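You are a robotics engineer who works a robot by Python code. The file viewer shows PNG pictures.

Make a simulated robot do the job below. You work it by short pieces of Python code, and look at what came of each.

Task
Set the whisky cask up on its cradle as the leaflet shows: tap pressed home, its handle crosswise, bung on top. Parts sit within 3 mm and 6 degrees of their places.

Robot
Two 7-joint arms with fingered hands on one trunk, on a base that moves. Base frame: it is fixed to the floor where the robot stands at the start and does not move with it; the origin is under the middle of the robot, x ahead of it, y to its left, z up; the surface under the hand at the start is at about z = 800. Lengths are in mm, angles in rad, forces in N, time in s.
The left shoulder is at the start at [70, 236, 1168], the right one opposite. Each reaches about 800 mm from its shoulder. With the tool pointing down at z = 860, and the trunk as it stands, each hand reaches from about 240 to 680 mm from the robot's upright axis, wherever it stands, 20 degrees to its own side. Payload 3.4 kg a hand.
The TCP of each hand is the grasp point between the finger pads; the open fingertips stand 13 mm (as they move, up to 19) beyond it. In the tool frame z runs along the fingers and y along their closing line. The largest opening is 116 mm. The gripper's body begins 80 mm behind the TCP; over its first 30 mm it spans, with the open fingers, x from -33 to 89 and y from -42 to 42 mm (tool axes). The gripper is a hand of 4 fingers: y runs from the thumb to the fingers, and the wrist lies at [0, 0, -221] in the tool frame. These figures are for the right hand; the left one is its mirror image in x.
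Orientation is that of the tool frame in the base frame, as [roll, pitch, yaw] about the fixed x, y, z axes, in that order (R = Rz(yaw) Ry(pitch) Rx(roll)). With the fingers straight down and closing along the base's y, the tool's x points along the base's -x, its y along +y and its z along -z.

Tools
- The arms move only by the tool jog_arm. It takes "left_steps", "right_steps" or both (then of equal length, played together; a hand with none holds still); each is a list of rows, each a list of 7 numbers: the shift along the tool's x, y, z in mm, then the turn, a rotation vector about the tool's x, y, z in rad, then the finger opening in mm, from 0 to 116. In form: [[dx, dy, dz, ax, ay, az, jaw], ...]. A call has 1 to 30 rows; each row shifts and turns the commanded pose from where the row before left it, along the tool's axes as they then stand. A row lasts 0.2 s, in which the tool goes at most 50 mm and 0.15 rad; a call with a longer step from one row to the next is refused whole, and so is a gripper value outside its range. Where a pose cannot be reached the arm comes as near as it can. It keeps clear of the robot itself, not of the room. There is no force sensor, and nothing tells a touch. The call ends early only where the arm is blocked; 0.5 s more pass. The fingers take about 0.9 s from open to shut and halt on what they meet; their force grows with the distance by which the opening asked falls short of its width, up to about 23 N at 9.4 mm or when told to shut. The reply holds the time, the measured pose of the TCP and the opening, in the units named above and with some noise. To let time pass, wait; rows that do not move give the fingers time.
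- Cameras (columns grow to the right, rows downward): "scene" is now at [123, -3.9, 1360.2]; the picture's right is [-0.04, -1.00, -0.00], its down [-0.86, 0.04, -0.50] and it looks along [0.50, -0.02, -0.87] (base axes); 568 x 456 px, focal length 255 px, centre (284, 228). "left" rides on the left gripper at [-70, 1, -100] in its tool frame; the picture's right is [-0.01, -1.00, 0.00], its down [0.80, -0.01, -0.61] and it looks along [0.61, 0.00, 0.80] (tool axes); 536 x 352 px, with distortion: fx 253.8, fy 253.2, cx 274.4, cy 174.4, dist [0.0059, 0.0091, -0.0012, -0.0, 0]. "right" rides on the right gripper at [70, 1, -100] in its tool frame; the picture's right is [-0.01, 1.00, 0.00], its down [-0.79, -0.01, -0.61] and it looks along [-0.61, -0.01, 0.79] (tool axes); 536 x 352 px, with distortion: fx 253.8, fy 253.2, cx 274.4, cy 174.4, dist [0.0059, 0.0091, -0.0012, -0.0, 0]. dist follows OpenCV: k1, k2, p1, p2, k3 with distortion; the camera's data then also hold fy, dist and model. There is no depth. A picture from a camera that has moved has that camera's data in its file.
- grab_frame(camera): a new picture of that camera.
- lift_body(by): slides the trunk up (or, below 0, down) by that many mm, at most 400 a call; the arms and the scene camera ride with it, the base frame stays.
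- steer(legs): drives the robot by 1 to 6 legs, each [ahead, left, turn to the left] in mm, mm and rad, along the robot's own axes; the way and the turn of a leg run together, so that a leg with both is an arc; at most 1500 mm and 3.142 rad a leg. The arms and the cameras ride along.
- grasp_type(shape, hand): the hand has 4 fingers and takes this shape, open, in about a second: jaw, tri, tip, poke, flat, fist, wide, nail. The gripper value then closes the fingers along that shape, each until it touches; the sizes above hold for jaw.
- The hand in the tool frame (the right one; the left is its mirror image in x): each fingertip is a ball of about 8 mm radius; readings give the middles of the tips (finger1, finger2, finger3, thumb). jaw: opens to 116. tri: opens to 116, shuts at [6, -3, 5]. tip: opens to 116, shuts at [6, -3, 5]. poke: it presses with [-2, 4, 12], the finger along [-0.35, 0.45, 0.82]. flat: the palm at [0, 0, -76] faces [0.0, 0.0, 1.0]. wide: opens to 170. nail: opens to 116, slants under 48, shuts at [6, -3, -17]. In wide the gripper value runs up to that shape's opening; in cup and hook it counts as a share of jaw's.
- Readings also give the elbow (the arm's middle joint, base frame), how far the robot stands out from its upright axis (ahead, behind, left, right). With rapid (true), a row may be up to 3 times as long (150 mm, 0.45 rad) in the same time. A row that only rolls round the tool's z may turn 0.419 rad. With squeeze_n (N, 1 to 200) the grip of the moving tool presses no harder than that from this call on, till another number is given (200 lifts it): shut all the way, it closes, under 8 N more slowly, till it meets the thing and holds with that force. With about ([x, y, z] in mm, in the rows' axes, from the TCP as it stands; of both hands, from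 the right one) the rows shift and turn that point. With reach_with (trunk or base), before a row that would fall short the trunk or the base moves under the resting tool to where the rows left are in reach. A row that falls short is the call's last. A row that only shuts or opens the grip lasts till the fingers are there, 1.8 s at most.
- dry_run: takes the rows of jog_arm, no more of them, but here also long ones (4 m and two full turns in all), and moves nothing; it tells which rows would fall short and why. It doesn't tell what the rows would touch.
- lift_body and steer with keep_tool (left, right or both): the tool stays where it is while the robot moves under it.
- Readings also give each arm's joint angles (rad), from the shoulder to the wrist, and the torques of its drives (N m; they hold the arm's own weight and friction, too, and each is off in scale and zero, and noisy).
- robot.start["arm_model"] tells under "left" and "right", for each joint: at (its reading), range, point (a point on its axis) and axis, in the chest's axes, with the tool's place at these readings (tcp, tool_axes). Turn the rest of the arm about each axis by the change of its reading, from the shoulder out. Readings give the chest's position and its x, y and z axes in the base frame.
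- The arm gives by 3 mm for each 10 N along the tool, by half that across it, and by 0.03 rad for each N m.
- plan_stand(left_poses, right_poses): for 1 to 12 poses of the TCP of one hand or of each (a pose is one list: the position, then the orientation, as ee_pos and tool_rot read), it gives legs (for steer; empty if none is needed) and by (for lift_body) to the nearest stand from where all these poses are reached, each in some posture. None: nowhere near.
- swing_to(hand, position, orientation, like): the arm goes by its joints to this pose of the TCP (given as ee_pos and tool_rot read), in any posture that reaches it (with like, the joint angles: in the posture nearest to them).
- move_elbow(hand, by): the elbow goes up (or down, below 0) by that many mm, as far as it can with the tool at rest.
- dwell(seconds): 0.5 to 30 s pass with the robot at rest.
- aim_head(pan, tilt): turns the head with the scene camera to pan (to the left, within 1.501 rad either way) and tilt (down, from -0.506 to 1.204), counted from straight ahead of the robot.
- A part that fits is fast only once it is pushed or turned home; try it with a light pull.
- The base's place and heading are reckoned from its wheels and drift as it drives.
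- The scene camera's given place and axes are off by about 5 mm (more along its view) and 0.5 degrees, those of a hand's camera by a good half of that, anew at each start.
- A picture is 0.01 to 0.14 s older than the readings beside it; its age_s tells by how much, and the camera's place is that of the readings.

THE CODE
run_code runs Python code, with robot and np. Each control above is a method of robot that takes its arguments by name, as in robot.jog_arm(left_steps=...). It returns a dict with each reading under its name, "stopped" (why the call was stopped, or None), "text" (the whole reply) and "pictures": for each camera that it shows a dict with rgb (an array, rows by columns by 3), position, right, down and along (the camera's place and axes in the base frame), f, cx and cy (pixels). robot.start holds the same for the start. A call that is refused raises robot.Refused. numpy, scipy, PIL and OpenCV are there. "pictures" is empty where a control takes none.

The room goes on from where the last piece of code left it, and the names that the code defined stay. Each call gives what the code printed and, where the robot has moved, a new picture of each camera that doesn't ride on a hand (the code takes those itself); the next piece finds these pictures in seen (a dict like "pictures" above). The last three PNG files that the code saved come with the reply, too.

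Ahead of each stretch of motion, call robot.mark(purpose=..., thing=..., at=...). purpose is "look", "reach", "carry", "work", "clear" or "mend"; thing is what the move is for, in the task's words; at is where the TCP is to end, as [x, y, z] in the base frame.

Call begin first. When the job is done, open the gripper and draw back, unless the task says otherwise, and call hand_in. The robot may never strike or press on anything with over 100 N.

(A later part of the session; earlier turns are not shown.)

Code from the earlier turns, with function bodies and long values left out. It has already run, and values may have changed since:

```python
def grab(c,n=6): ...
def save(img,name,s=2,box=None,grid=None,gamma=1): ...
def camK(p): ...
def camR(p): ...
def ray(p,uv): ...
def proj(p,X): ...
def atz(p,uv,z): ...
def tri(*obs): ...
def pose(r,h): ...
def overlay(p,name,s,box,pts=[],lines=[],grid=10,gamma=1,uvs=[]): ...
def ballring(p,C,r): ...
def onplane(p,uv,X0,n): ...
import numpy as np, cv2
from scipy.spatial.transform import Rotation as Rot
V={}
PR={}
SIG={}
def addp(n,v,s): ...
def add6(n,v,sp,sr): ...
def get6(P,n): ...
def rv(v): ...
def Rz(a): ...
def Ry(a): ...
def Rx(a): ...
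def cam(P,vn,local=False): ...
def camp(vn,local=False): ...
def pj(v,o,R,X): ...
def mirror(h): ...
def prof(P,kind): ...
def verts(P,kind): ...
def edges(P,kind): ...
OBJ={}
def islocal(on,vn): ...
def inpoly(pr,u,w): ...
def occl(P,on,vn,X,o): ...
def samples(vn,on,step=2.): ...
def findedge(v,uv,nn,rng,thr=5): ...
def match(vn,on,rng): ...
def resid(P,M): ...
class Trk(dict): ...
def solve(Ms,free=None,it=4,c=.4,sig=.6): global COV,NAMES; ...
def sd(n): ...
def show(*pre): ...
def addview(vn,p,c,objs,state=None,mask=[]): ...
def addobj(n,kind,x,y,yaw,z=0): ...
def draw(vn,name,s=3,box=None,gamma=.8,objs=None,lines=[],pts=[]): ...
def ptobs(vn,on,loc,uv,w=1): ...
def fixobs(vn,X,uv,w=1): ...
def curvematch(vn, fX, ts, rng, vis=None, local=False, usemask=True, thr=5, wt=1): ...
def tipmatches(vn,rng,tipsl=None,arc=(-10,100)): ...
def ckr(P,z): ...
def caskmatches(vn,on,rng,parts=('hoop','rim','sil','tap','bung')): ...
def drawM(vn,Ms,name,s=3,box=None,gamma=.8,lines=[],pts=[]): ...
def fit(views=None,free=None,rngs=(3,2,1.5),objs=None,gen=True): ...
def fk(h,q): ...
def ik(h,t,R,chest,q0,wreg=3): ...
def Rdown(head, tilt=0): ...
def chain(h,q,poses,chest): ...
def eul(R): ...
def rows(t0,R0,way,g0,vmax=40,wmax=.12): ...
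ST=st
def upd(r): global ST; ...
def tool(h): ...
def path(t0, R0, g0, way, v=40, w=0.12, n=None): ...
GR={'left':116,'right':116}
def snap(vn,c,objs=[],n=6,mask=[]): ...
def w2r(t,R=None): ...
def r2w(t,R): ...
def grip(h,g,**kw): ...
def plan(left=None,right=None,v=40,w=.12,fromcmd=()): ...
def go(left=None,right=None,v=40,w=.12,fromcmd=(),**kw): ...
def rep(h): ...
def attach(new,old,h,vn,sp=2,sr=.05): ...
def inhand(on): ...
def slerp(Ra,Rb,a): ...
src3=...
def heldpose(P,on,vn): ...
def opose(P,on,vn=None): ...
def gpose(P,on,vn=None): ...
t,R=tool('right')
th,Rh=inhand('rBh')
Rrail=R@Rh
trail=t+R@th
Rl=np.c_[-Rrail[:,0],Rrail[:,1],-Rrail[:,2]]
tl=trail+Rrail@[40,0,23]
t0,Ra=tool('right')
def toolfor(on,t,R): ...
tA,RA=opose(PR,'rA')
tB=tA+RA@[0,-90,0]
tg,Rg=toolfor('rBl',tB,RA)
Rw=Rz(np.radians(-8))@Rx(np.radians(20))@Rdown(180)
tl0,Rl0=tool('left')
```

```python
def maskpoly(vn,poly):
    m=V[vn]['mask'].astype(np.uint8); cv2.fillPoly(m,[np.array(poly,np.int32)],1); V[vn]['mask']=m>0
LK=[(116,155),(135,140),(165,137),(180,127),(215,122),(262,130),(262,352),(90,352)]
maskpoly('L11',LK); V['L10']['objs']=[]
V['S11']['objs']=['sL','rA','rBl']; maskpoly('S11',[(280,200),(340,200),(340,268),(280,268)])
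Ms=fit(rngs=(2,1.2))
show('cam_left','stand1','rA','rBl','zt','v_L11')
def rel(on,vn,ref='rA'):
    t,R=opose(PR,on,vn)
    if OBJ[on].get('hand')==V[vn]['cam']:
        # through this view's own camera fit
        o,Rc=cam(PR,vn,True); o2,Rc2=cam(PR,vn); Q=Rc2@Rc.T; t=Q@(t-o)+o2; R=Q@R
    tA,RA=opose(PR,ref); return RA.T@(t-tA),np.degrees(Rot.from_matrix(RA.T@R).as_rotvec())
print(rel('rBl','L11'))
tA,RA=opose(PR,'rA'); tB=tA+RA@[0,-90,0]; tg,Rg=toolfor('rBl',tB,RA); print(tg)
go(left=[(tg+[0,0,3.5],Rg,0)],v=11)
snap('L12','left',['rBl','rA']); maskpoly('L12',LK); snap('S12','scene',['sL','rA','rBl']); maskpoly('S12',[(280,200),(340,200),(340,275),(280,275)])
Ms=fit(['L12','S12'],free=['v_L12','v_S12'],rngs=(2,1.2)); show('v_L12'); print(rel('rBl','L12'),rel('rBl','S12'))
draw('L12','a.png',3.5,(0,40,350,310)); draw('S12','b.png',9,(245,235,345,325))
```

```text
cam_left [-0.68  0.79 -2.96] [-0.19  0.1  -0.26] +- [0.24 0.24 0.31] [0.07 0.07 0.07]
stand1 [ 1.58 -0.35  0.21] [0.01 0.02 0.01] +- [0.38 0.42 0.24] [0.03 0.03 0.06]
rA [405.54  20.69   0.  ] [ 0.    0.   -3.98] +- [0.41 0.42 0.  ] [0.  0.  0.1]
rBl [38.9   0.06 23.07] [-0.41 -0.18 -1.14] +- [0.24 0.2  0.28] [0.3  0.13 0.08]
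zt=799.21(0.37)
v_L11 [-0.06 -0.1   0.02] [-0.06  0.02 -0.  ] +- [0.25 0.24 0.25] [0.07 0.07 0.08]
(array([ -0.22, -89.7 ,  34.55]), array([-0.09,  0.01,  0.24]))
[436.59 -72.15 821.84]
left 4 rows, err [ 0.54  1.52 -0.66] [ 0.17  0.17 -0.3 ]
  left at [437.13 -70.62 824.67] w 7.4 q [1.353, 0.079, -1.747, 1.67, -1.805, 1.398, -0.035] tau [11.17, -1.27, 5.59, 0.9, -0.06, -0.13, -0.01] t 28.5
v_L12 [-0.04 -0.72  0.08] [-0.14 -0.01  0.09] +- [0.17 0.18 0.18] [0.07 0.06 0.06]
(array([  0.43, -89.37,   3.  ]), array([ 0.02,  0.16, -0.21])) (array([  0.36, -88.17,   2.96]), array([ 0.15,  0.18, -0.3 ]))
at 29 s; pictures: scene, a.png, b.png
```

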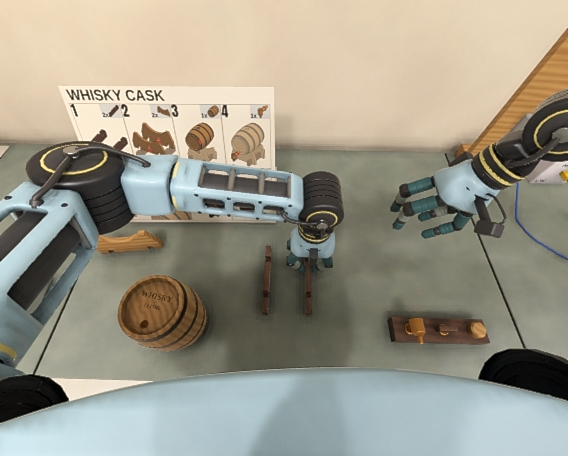

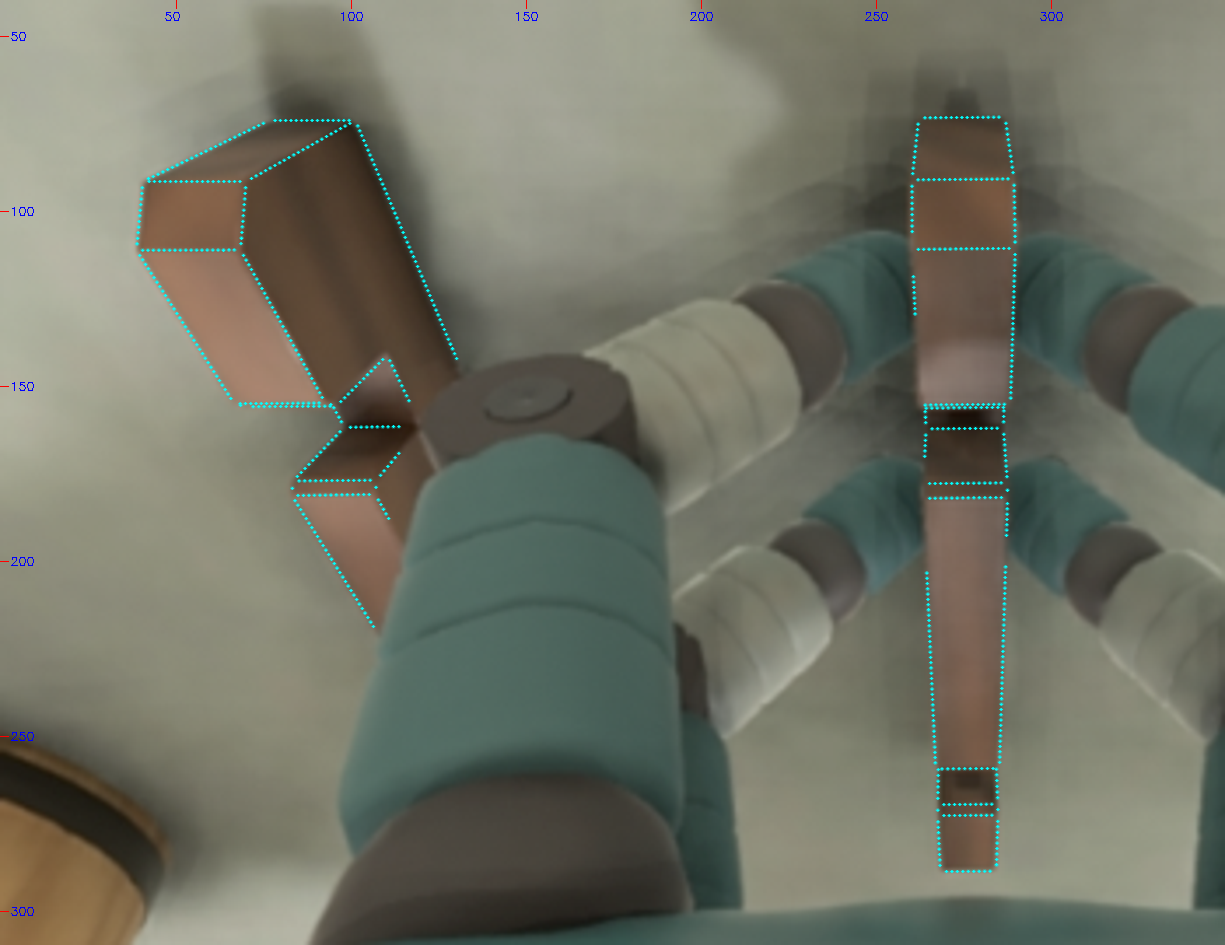

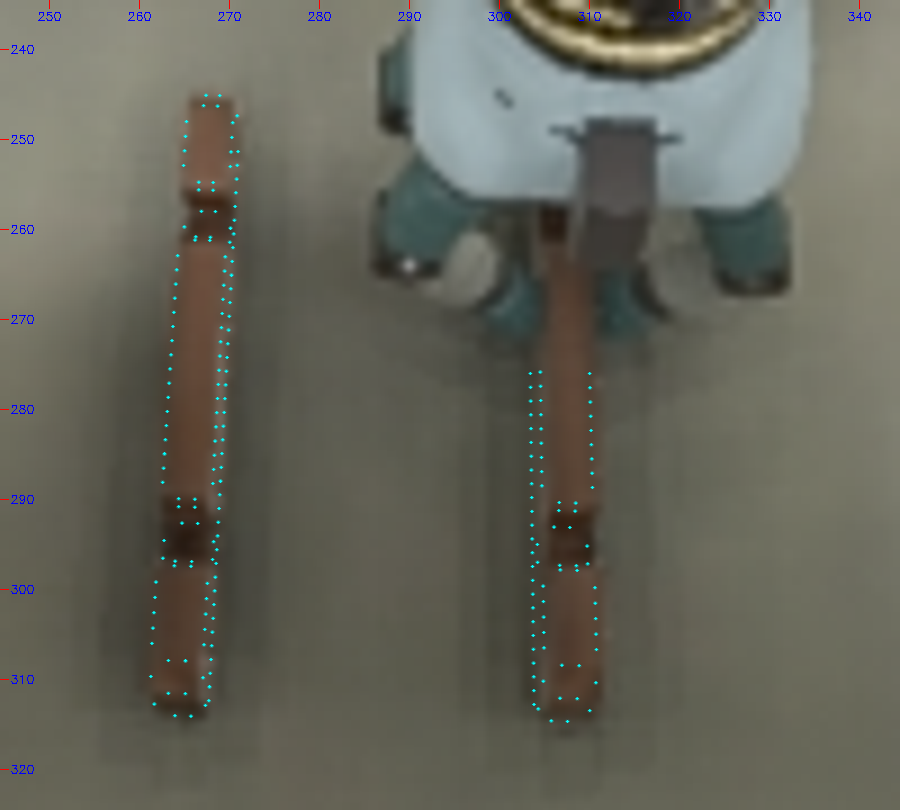

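```python
def nudge(h,dt,dr=(0,0,0),n=1,g=None,about=None,**kw):
    # relative move in base axes (dr in deg), about a point in base axes
    t,R=tool(h); Q=rv(np.radians(dr)); c=t if about is None else np.array(about,float); t1=Q@(t-c)+c+dt; g=GR[h] if g is None else g
    a=path(t,R,GR[h],[(t1,Q@R,g)],n=n); upd(robot.jog_arm(**{h+'_steps':a},**kw)); GR[h]=g
    t2,R2=tool(h); print('moved',t2-t,np.degrees(Rot.from_matrix(R2@R.T).as_rotvec())); rep(h)
nudge('left',[-.4,-.6,-3.2],(0,-.15,.2),2,about=w2r(tB))
snap('L13','left',['rBl','rA']); maskpoly('L13',LK); add6('v_L13',np.zeros(6),.7,.002)
Ms=fit(['L13'],free=['v_L13','rBl'],rngs=(2,1.2)); show('v_L13','rBl'); print(rel('rBl','L13'))
```

```text
moved [-0.78 -1.57 -3.04] [ 0.03 -0.44  0.5 ]
  left at [436.35 -72.19 821.64] w 7.4 q [1.349, 0.073, -1.754, 1.672, -1.817, 1.395, -0.019] tau [11.46, -1.32, 5.28, 1.7, -0.09, -0.21, 0.05] t 29.3
v_L13 [ 0.35 -0.63  1.04] [-0.17 -0.04  0.04] +- [0.23 0.24 0.21] [0.09 0.08 0.08]
rBl [38.5   0.41 22.68] [-1.1  -0.27 -1.14] +- [0.22 0.2  0.21] [0.41 0.13 0.05]
(array([  0.77, -90.8 ,   0.96]), array([ 0.74, -0.4 ,  0.24]))
at 29 s; pictures: scene
```

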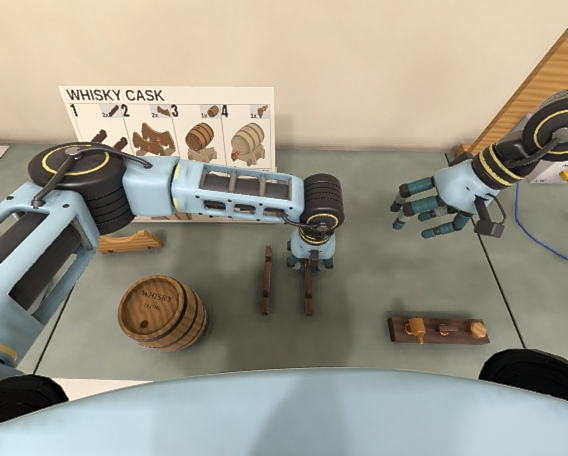

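```python
def loosen():
    for vn in V:
        if V[vn]['cam']!='scene':
            for i in range(6): SIG[f'v_{vn}.{i}']=(0,.6 if i<3 else .002)
loosen(); V['S12']['objs']=['sL','rA']; V['S11']['objs']=['sL','rA']
Ms=fit(rngs=(1.5,1.2)); show('cam_left','cam_right','rA','rBl','zt','r_','v_L11','v_L12','v_L13')
for vn in ['L11','L12','L13']: print(rel('rBl',vn))
print(np.abs(V['L13']['img'][70:290,255:295].astype(float)-V['L12']['img'][70:290,255:295]).mean())
draw('L13','a.png',3.5,(0,40,350,310))
```

```text
cam_left [-0.85  0.82 -3.32] [-0.09  0.15 -0.14] +- [0.24 0.25 0.33] [0.07 0.07 0.07]
cam_right [0.34 0.18 2.06] [-0.16  0.11  0.23] +- [0.23 0.24 0.29] [0.07 0.08 0.06]
rA [405.97  20.76   0.  ] [ 0.    0.   -4.01] +- [0.5  0.51 0.  ] [0.  0.  0.1]
rBl [38.43  0.31 22.89] [-0.65 -0.35 -1.07] +- [0.24 0.18 0.32] [0.23 0.11 0.08]
zt=798.78(0.45)
r_L=150.04(0.24) r_H=29.69(0.06) r_c=5.96(0.05) r_s=40.15(0.08) r_n=12.65(0.06) r_d=14.80(0.07) r_k=1.45(0.03) r_T=11.74(0.03)
v_L11 [-0.31  0.11 -0.24] [-0.03  0.02 -0.04] +- [0.36 0.37 0.35] [0.09 0.1  0.1 ]
v_L12 [-0.15 -0.85  0.16] [-0.14 -0.03  0.04] +- [0.34 0.34 0.33] [0.09 0.09 0.09]
v_L13 [ 0.1  -0.4   0.62] [-0.13 -0.03  0.  ] +- [0.34 0.34 0.32] [0.09 0.08 0.09]
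(array([ -0.19, -89.57,  34.87]), array([ 0.17, -0.16,  0.16]))
(array([  0.69, -89.62,   3.6 ]), array([ 0.25, -0.03, -0.3 ]))
(array([  0.41, -90.98,   0.73]), array([ 0.32, -0.47,  0.16]))
2.8021212121212122
at 29 s; pictures: a.png
```

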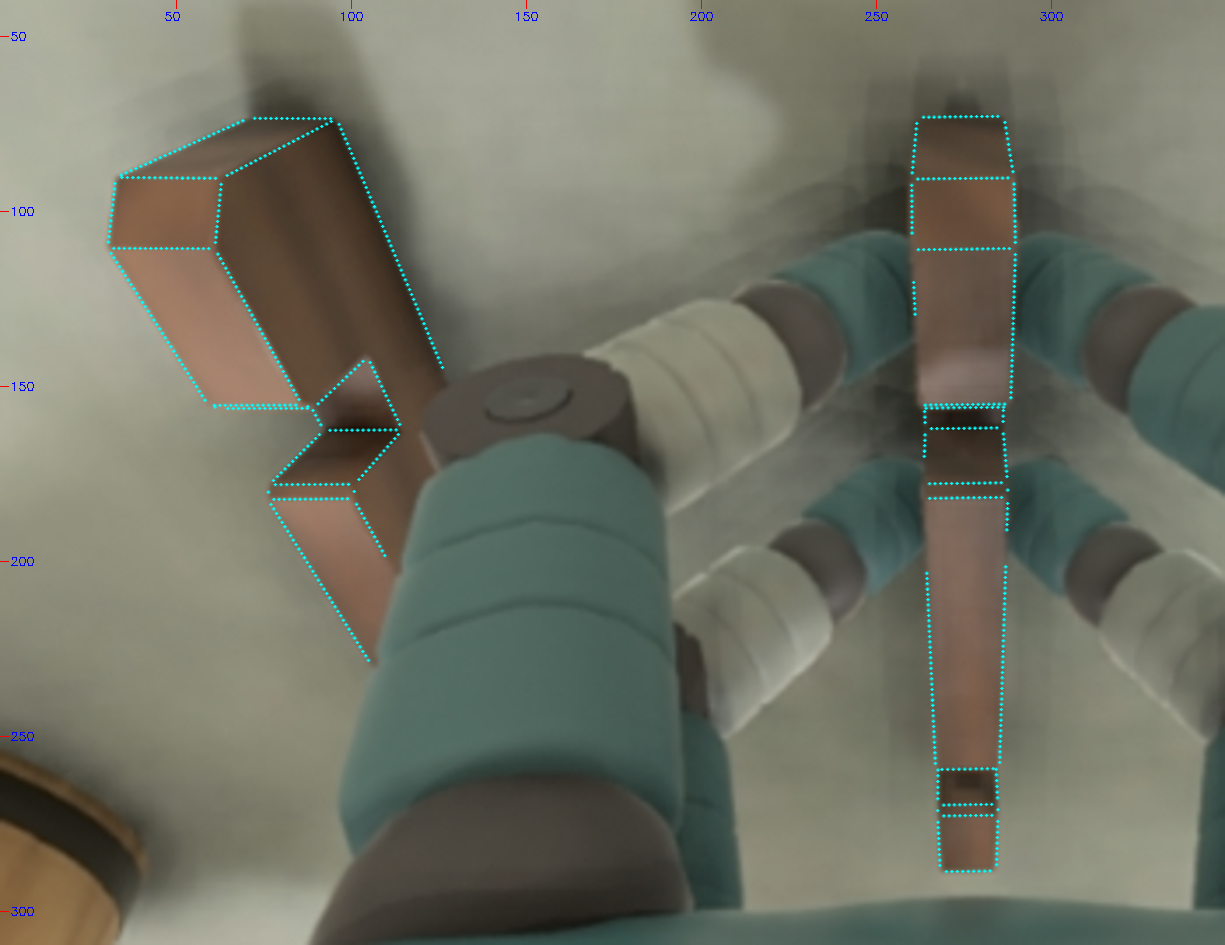

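```python
nudge('left',[-.2,.6,-1.0],(0,.2,0),1)
snap('L14','left',['rBl','rA']); maskpoly('L14',LK); loosen()
Ms=fit(['L14'],free=['v_L14'],rngs=(2,1.2)); print(rel('rBl','L14'))
robot.mark(purpose='clear',thing='second rail',at=list(tool('left')[0]+[0,0,90]))
grip('left',34)
OBJ['rB4']=dict(kind='rail'); add6('rB4',[tB[0],tB[1],0,0,0,PR['rA.5']],[20,20,0],[0,0,.2])
snap('L15','left',['rB4','rA']); maskpoly('L15',[(70,150),(120,135),(180,115),(240,115),(240,352),(60,352)]); loosen()
Ms=fit(['L15'],free=['v_L15','rB4'],rngs=(3,2,1.2)); print(rel('rB4','L15'))
draw('L15','a.png',3.5,(0,40,350,310))
```

```text
moved [-0.45 -1.64 -0.17] [-0.03  0.02  0.07]
  left at [435.9  -73.83 821.46] w 7.4 q [1.349, 0.077, -1.754, 1.674, -1.817, 1.393, -0.019] tau [12.09, -0.15, 5.01, 1.45, -0.07, -0.02, -0.02] t 29.7
(array([  0.06, -91.63,   0.21]), array([ 0.45, -0.46,  0.23]))
  left at [436.02 -73.36 821.06] w 33.6 q [1.349, 0.077, -1.756, 1.674, -1.819, 1.393, -0.019] tau [11.66, -1.23, 5.62, 1.14, -0.03, -0.12, -0.01] t 30.8
[[-19.4, 24.6, 4.9], [19.0, 25.6, 3.7], [19.2, -25.2, 4.5], [-18.8, -24.4, 5.3]]
(array([ -0.58, -90.48,   0.  ]), array([0.  , 0.  , 0.25]))
at 31 s; pictures: scene, a.png
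```

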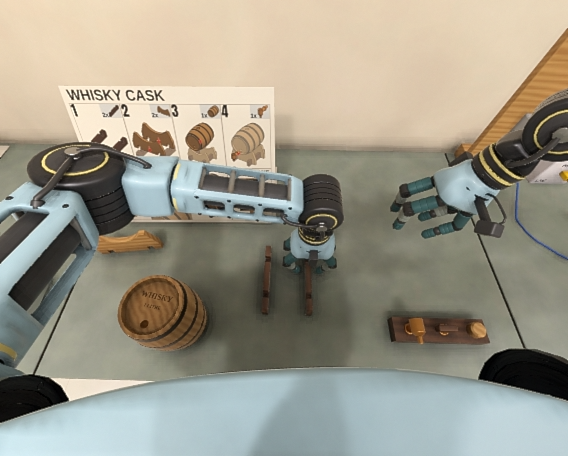

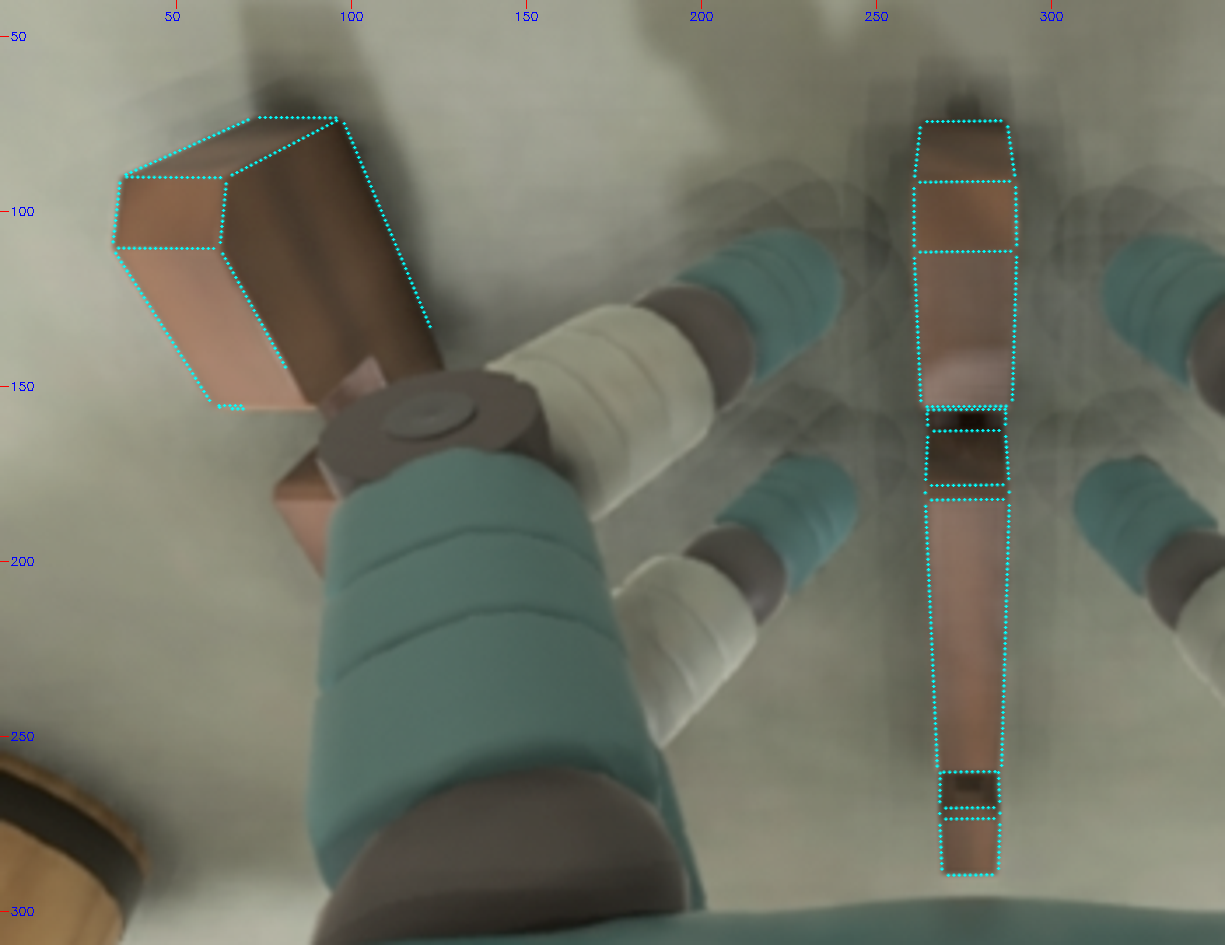

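```python
t0,Ra=tool('left')
go(left=[(t0+[0,0,30],Ra,36),(t0+[0,0,95],Ra,44)],v=25)
snap('L16','left',['rB4','rA']); loosen()
tS,RS=opose(PR,'sL'); tgL,RgL=w2r(tS+[0,0,45],Rdown(np.degrees(PR['sL.5'])+180))
tS,RS=opose(PR,'sR'); tgR,RgR=w2r(tS+[0,0,45],Rdown(np.degrees(PR['sR.5'])+180))
robot.mark(purpose='reach',thing='saddles',at=list(tgR))
t1,Ra=tool('left')
go(left=[((485,150,945),slerp(Ra,RgL,.55),50),(tgL+[0,0,62],RgL,50)],right=[(tgR+[0,0,62],RgR,50)])
snap('L17','left',['sL']); snap('R17','right',['sR']); snap('S17','scene',['rA','rB4']); loosen()
draw('L16','a.png',2.5); draw('L17','b.png',2.5); draw('R17','c.png',2.5)
```

```text
left 5 rows, err [-0.5   2.74 -0.4 ] [-0.04  0.   -0.08]
  left at [435.52 -70.62 915.66] w 43.1 q [1.491, 0.103, -1.595, 1.766, -1.658, 1.548, 0.007] tau [12.27, -0.41, 6.07, 0.27, 0.0, 0.03, -0.04] t 32.4
left 16 rows, err [ 0.9  -1.7   0.03] [-0.09  0.07 -0.09]
  left at [497.23 339.6  905.7 ] w 49.9 q [1.438, 1.382, -1.557, 2.035, -1.646, 1.48, 0.728] tau [7.81, 0.72, 5.3, 0.69, -0.05, 0.02, 0.07] t 36.8
right 16 rows, err [ 0.72 -0.61  1.87] [-0.13 -0.07 -0.04]
  right at [ 566.6  -127.19  907.53] w 49.6 q [1.283, 0.637, -1.335, 1.724, -1.794, 1.663, 2.831] tau [10.62, 1.06, 6.61, 0.92, 0.03, -0.05, -0.11] t 36.8
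at 37 s; pictures: scene, a.png, b.png, c.png
```

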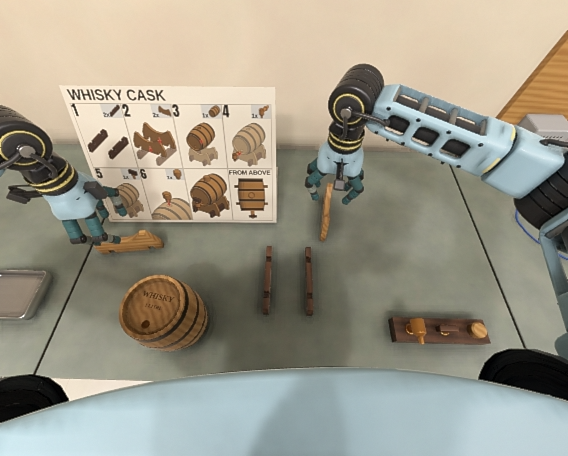

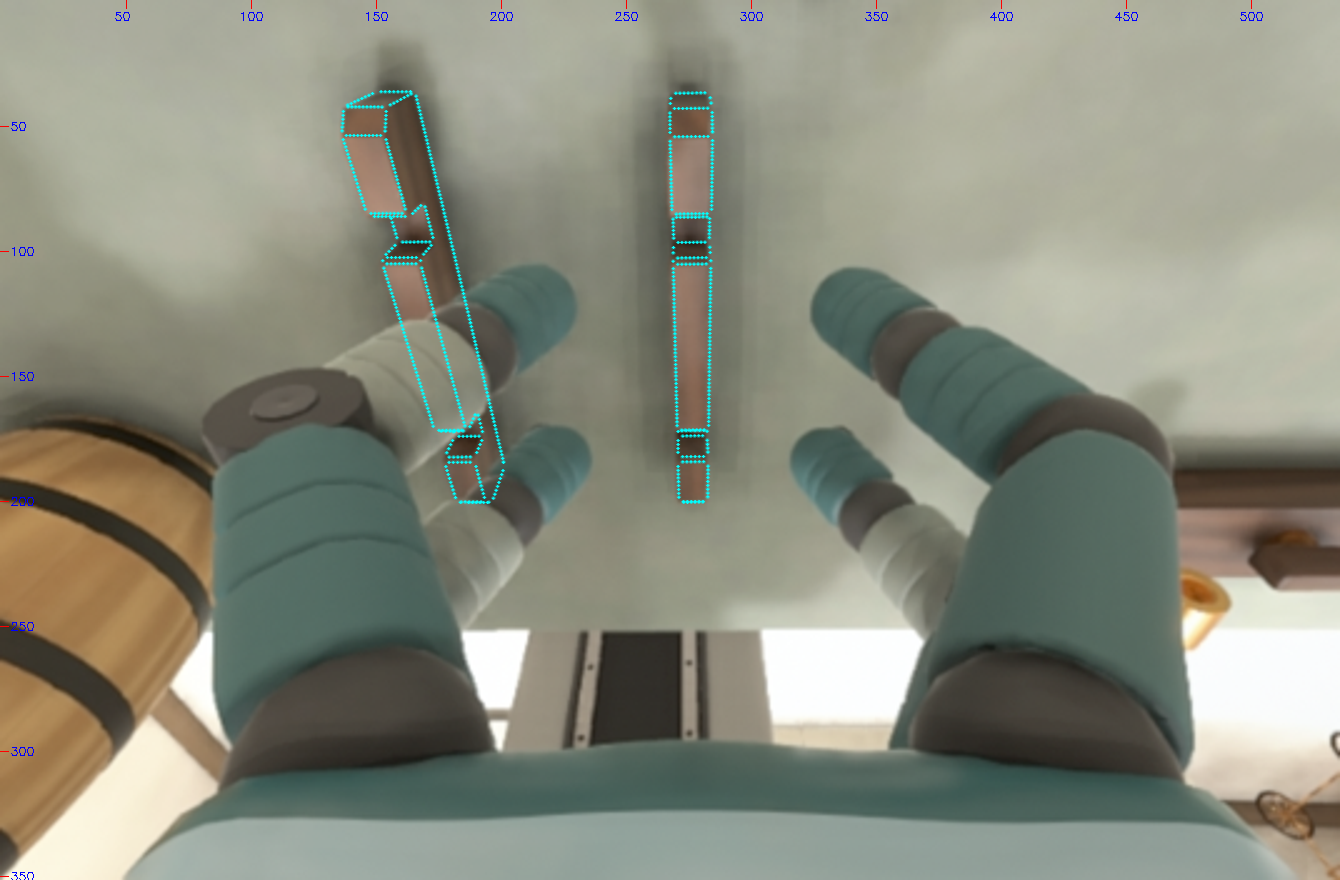

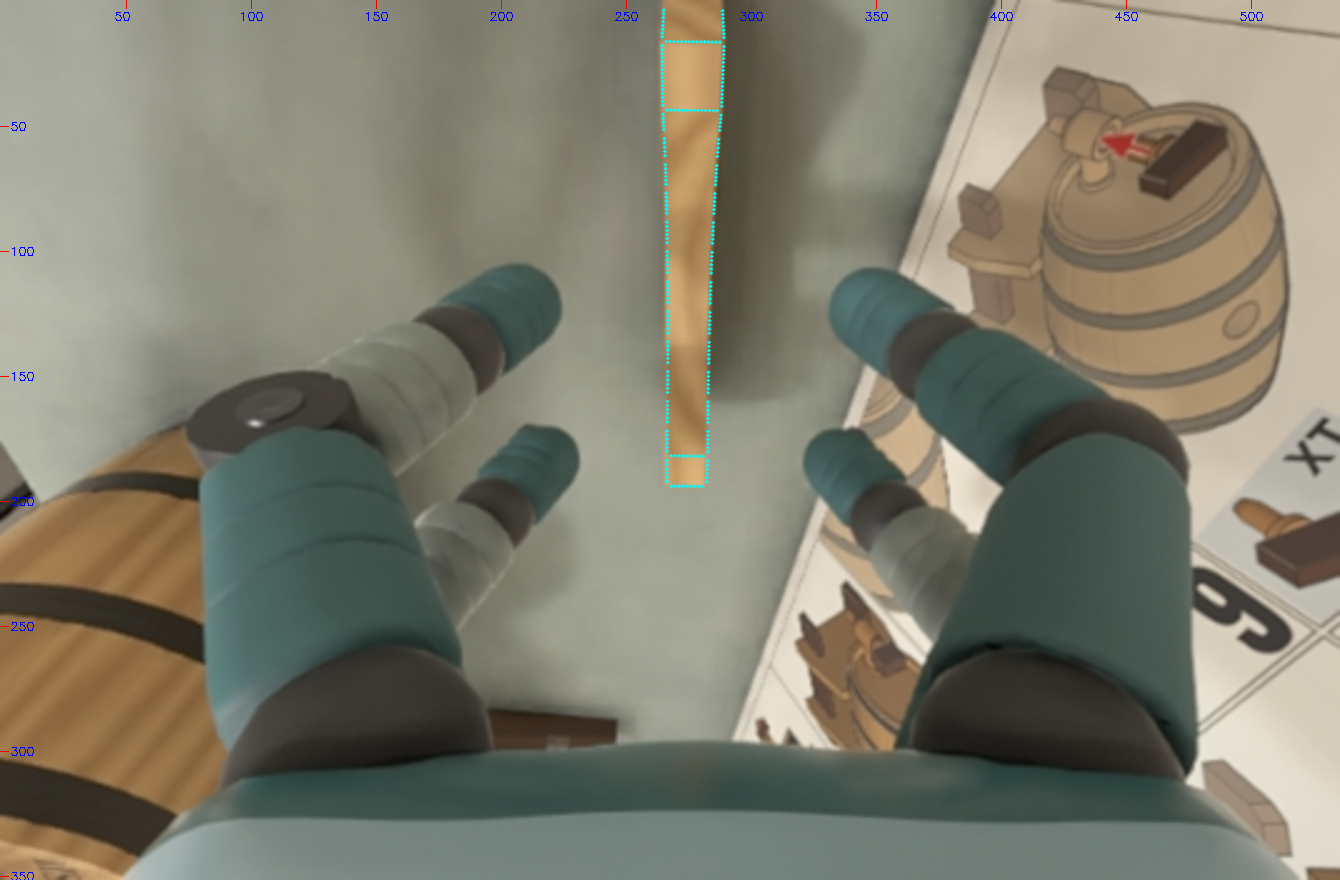

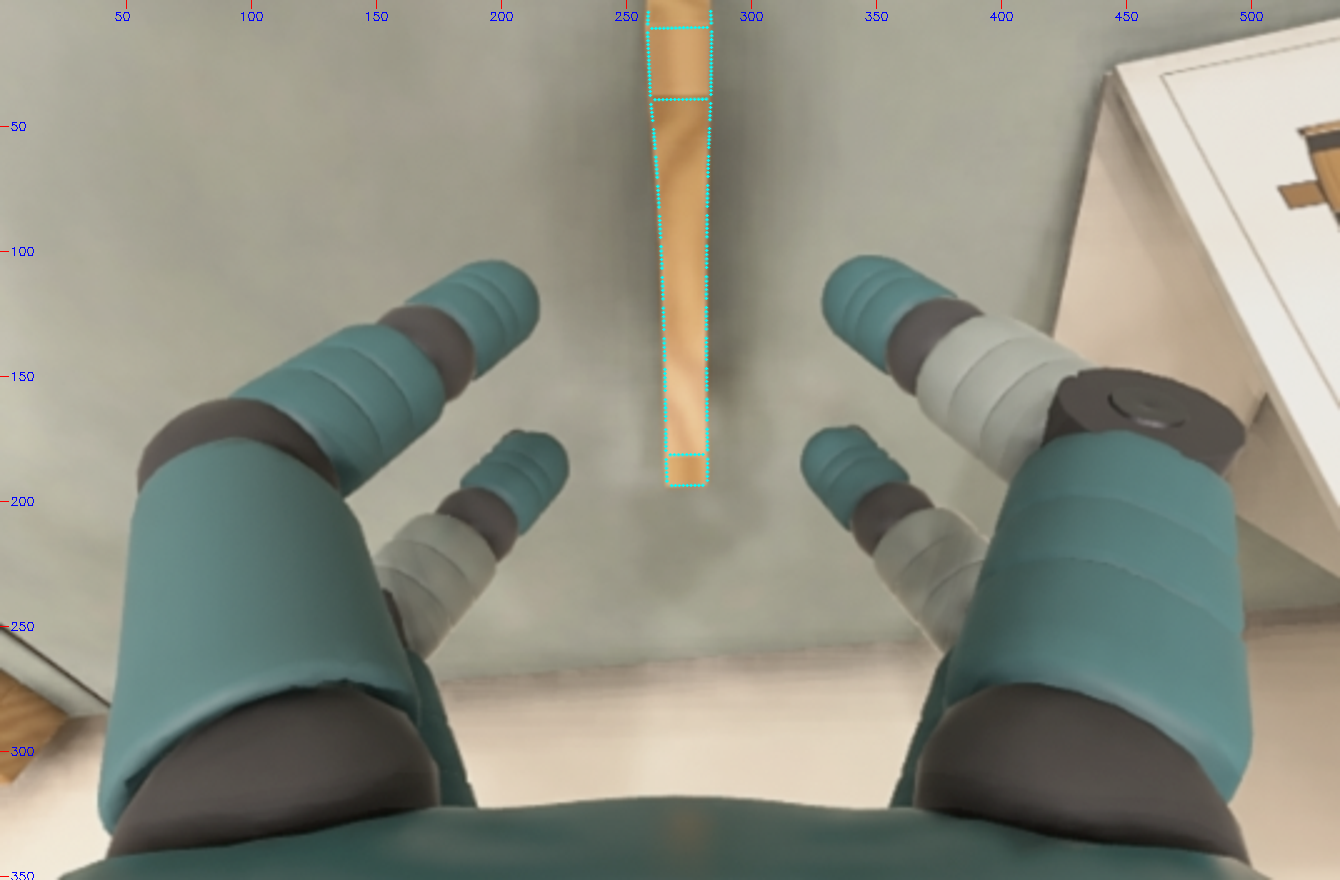

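```python
maskpoly('L16',[(120,140),(165,124),(190,112),(235,100),(240,215),(150,215),(175,190),(200,165),(165,175),(160,200),(120,200)])
V['L14']['objs']=[];V['L13']['objs']=[]
Ms=fit(rngs=(1.5,1.2)); show('cam_left','cam_right','stand1','rA','rB4','sL','sR','zt'); print(rel('rB4','L16'))
def quality(vn,on):
    M=match(vn,on,2.5); n=len(samples(vn,on)[0])
    return 0 if M is None else float((np.abs(resid(PR,M))<1).sum()/max(n,1))
tS,RS=opose(PR,'sL'); tgL,RgL=w2r(tS+[0,0,45],Rdown(np.degrees(PR['sL.5'])+180))
tS,RS=opose(PR,'sR'); tgR,RgR=w2r(tS+[0,0,45],Rdown(np.degrees(PR['sR.5'])+180))
go(left=[(tgL+[0,0,25],RgL,40)],right=[(tgR+[0,0,25],RgR,40)],v=16)
snap('L18','left',['sL']); snap('R18','right',['sR']); loosen()
fit(['L18','R18'],free=['v_L18','v_R18'],rngs=(3,1.5)); show('v_L18','v_R18')
ql,qr=quality('L18','sL'),quality('R18','sR'); print(ql,qr)
draw('L18','a.png',2); draw('R18','b.png',2)
if min(ql,qr)>.6:
    go(left=[(tgL,RgL,28)],right=[(tgR,RgR,28)],v=13,fromcmd=('left','right'))
    upd(robot.jog_arm(left_steps=[[0]*7],right_steps=[[0]*7],squeeze_n=20)); GR.update(left=0,right=0); rep('left'); rep('right')
    snap('L19','left',[]); snap('R19','right',[])
    attach('sLh','sL','left','L19'); attach('sRh','sR','right','R19'); V['L19']['objs']=['sLh']; V['R19']['objs']=['sRh']
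    fit(['L19','R19'],free=['sLh','sRh'],rngs=(4,3,1.5)); show('sLh','sRh')
    draw('L19','a.png',2.5); draw('R19','b.png',2.5)
```

```text
cam_left [-0.82  0.78 -3.39] [-0.12  0.14 -0.18] +- [0.22 0.24 0.31] [0.07 0.07 0.06]
cam_right [0.42 0.26 1.96] [-0.14  0.08  0.22] +- [0.22 0.23 0.28] [0.07 0.08 0.06]
stand1 [ 1.85 -0.46  0.12] [0.   0.01 0.01] +- [0.45 0.5  0.25] [0.03 0.03 0.07]
rA [405.83  20.73   0.  ] [ 0.    0.   -3.99] +- [0.49 0.5  0.  ] [0.  0.  0.1]
rB4 [399.13 -69.39   0.  ] [ 0.    0.   -3.69] +- [0.51 0.51 0.  ] [0.   0.   0.12]
sL [497.85 340.65   0.  ] [ 0.    0.   94.18] +- [0.64 0.64 0.  ] [0.  0.  0.1]
sR [ 567.65 -127.2     0.  ] [  0.     0.   -11.94] +- [0.5  0.52 0.  ] [0.   0.   0.11]
zt=798.88(0.42)
(array([ -0.42, -90.37,   0.  ]), array([0. , 0. , 0.3]))
left 3 rows, err [ 0.34 -0.18  0.4 ] [-0.13  0.05 -0.05]
  left at [496.37 340.92 869.16] w 37.9 q [1.367, 1.37, -1.595, 2.012, -1.705, 1.388, 0.728] tau [8.05, 2.15, 5.07, 0.91, -0.08, -0.1, 0.11] t 38.0
right 3 rows, err [ 1.36 -1.69 -0.32] [-0.2   0.16 -0.03]
  right at [ 567.12 -128.46  868.49] w 39.6 q [1.22, 0.634, -1.374, 1.698, -1.854, 1.592, 2.815] tau [10.43, 1.02, 6.39, 1.1, -0.02, -0.13, -0.07] t 38.0
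v_L18 [-0.8   0.03 -0.4 ] [-0.03  0.07 -0.06] +- [0.18 0.15 0.24] [0.09 0.09 0.04]
v_R18 [-0.14  0.3  -0.8 ] [ 0.04  0.08 -0.01] +- [0.16 0.17 0.25] [0.09 0.1  0.04]
0.9957446808510638 0.9793388429752066
left 2 rows, err [0.36 1.99 0.63] [-0.15  0.01 -0.09]
  left at [496.4  343.08 844.39] w 26.9 q [1.319, 1.351, -1.618, 1.983, -1.742, 1.328, 0.726] tau [7.94, 2.26, 5.24, 1.12, -0.06, -0.1, 0.05] t 39.1
right 2 rows, err [ 0.95 -2.63 -0.11] [-0.2  -0.02 -0.06]
  right at [ 566.72 -129.39  843.69] w 27.7 q [1.183, 0.625, -1.396, 1.669, -1.89, 1.545, 2.803] tau [10.46, 1.14, 6.45, 1.08, -0.02, -0.13, -0.09] t 39.1
  left at [496.61 342.98 844.19] w 8.0 q [1.319, 1.351, -1.618, 1.983, -1.742, 1.326, 0.726] tau [8.48, 2.2, 5.82, 1.18, 0.0, -0.06, 0.03] t 40.7
  right at [ 566.72 -128.93  843.76] w 10.5 q [1.182, 0.627, -1.396, 1.67, -1.892, 1.543, 2.803] tau [11.03, 1.0, 6.59, 1.24, -0.01, -0.07, -0.08] t 40.7
sLh [ 1.16  0.   44.98] [1.02 0.04 0.26] +- [0.18 0.12 0.13] [0.11 0.11 0.03]
sRh [ 1.99  0.81 42.36] [-0.34  0.2  -0.3 ] +- [0.18 0.14 0.13] [0.13 0.11 0.03]
at 41 s; pictures: scene, a.png, b.png
```

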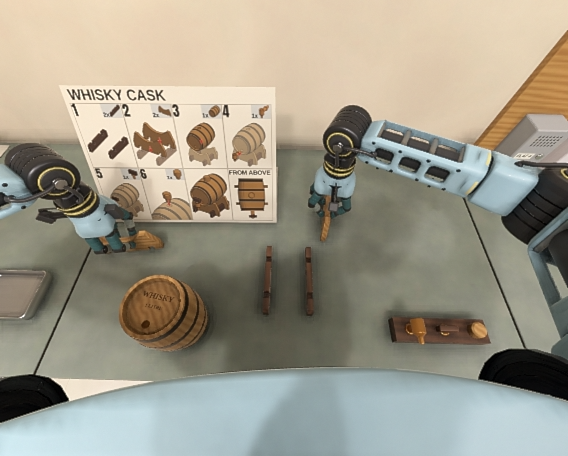

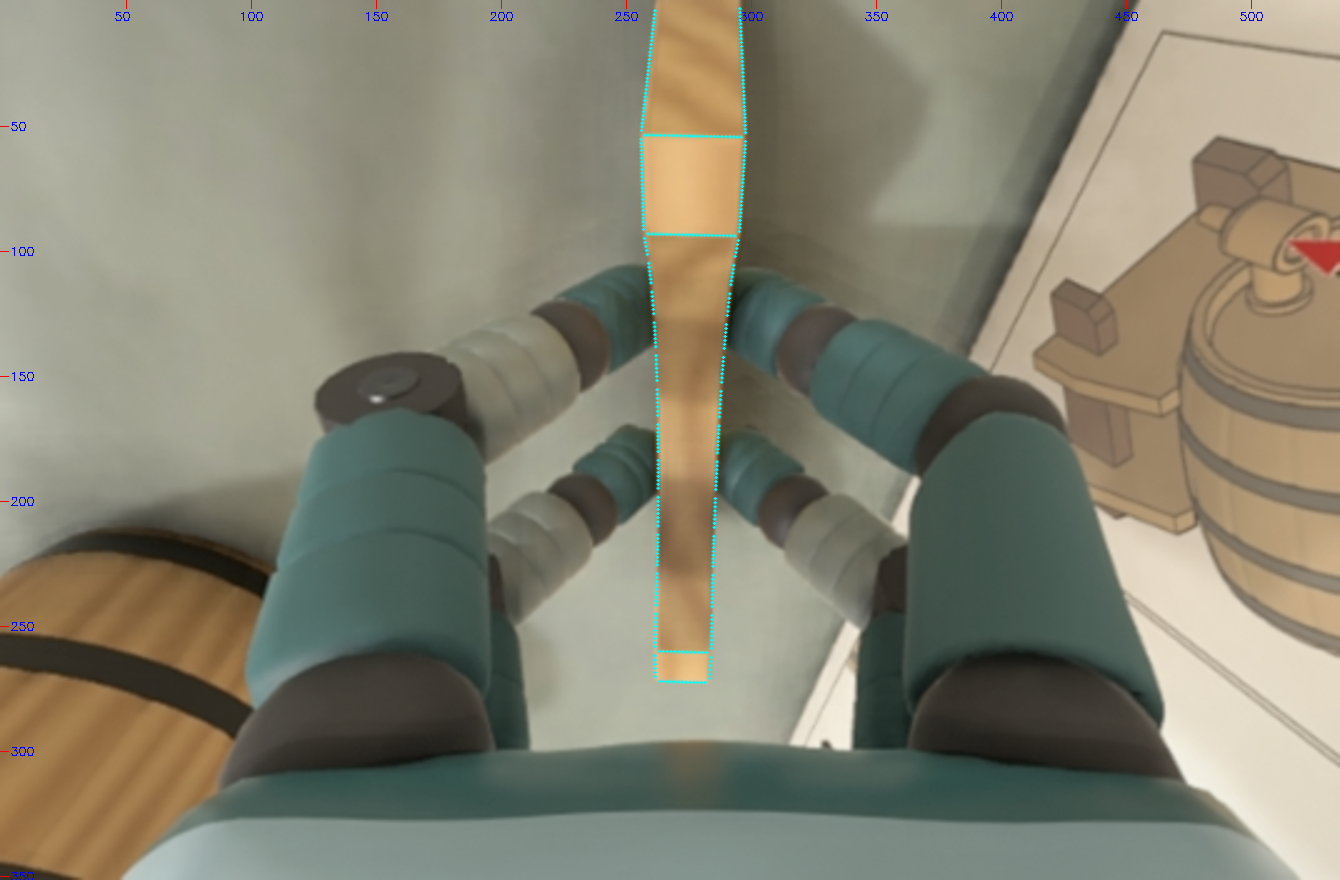

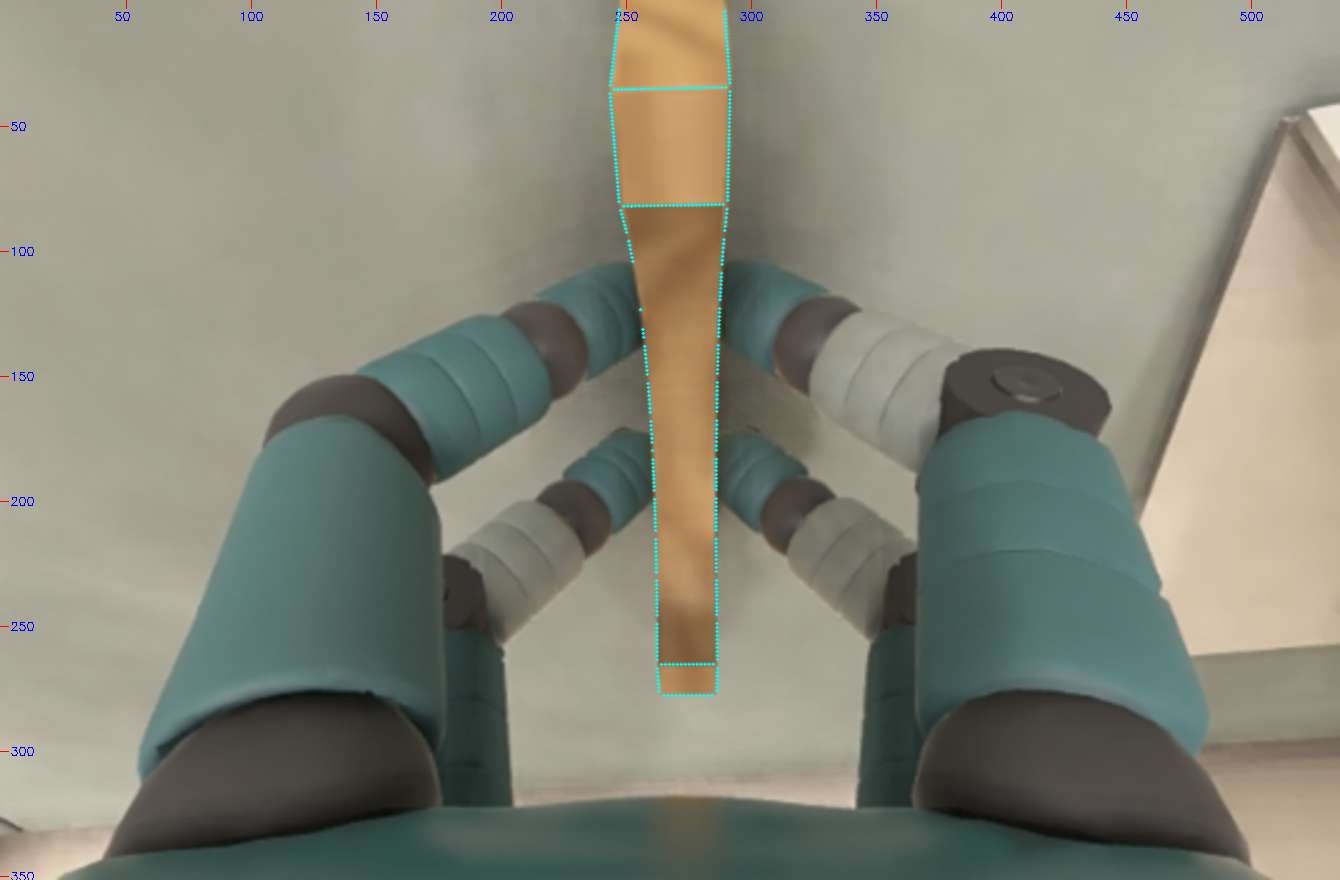

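```python
def cradle(u,A='rA',B='rB4'):
    tA,RA=opose(PR,A); tB,RB=opose(PR,B); a=tA+RA@[u,0,0]; b=tB+RB@[u,0,0]; d=a-b
    return (a+b)/2,np.arctan2(d[1],d[0]),np.linalg.norm(d)
c,hd,sp=cradle(40); print(c,np.degrees(hd),sp)
hd=(hd+(PR['rA.5']+PR['rB4.5'])/2+np.pi/2)/2
tg,Rg=toolfor('sRh',c,Rz(hd)); print(tg,Rg[:,0])
robot.mark(purpose='carry',thing='saddles',at=list(tg))
tr,Rr_=tool('right'); tl,Rl_=tool('left')
go(right=[(tr+[-3,0,45],Rr_,0),((492,-92,903),slerp(Rr_,Rg,.55),0),(tg+[0,0,42],Rg,0)],left=[(tl+[0,0,40],Rl_,0),((482,200,905),Rdown(268),0)],v=35)
snap('R20','right',['sRh','rA','rB4']); snap('S20','scene',['rA','rB4','sRh']); snap('L20','left',['sLh']); loosen()
draw('R20','a.png',2.5); draw('S20','b.png',8,(235,190,375,325)); draw('L20','c.png',2.5,objs=['sLh','rA','rB4','sRh'])
```

```text
[442.39 -27.01 798.88] 85.74516274712886 90.16573549727518
[441.08 -24.84 841.15] [-0.08 -1.   -0.01]
left 17 rows, err [ 2.36 -2.95  0.25] [0.2  0.07 0.43]
  left at [484.36 197.05 905.25] w 8.0 q [1.445, 1.03, -1.569, 2.152, -1.684, 1.524, 1.098] tau [10.24, 0.21, 5.65, 0.62, 0.08, -0.03, 0.04] t 44.7
right 17 rows, err [ 0.75  1.77 -1.03] [ 0.03  0.1  -0.17]
  right at [441.82 -23.08 882.12] w 10.4 q [1.274, 0.45, -1.503, 2.035, -1.848, 1.627, 1.646] tau [9.64, -0.04, 6.51, 1.14, -0.02, -0.12, -0.12] t 44.7
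at 45 s; pictures: scene, a.png, b.png, c.png
```

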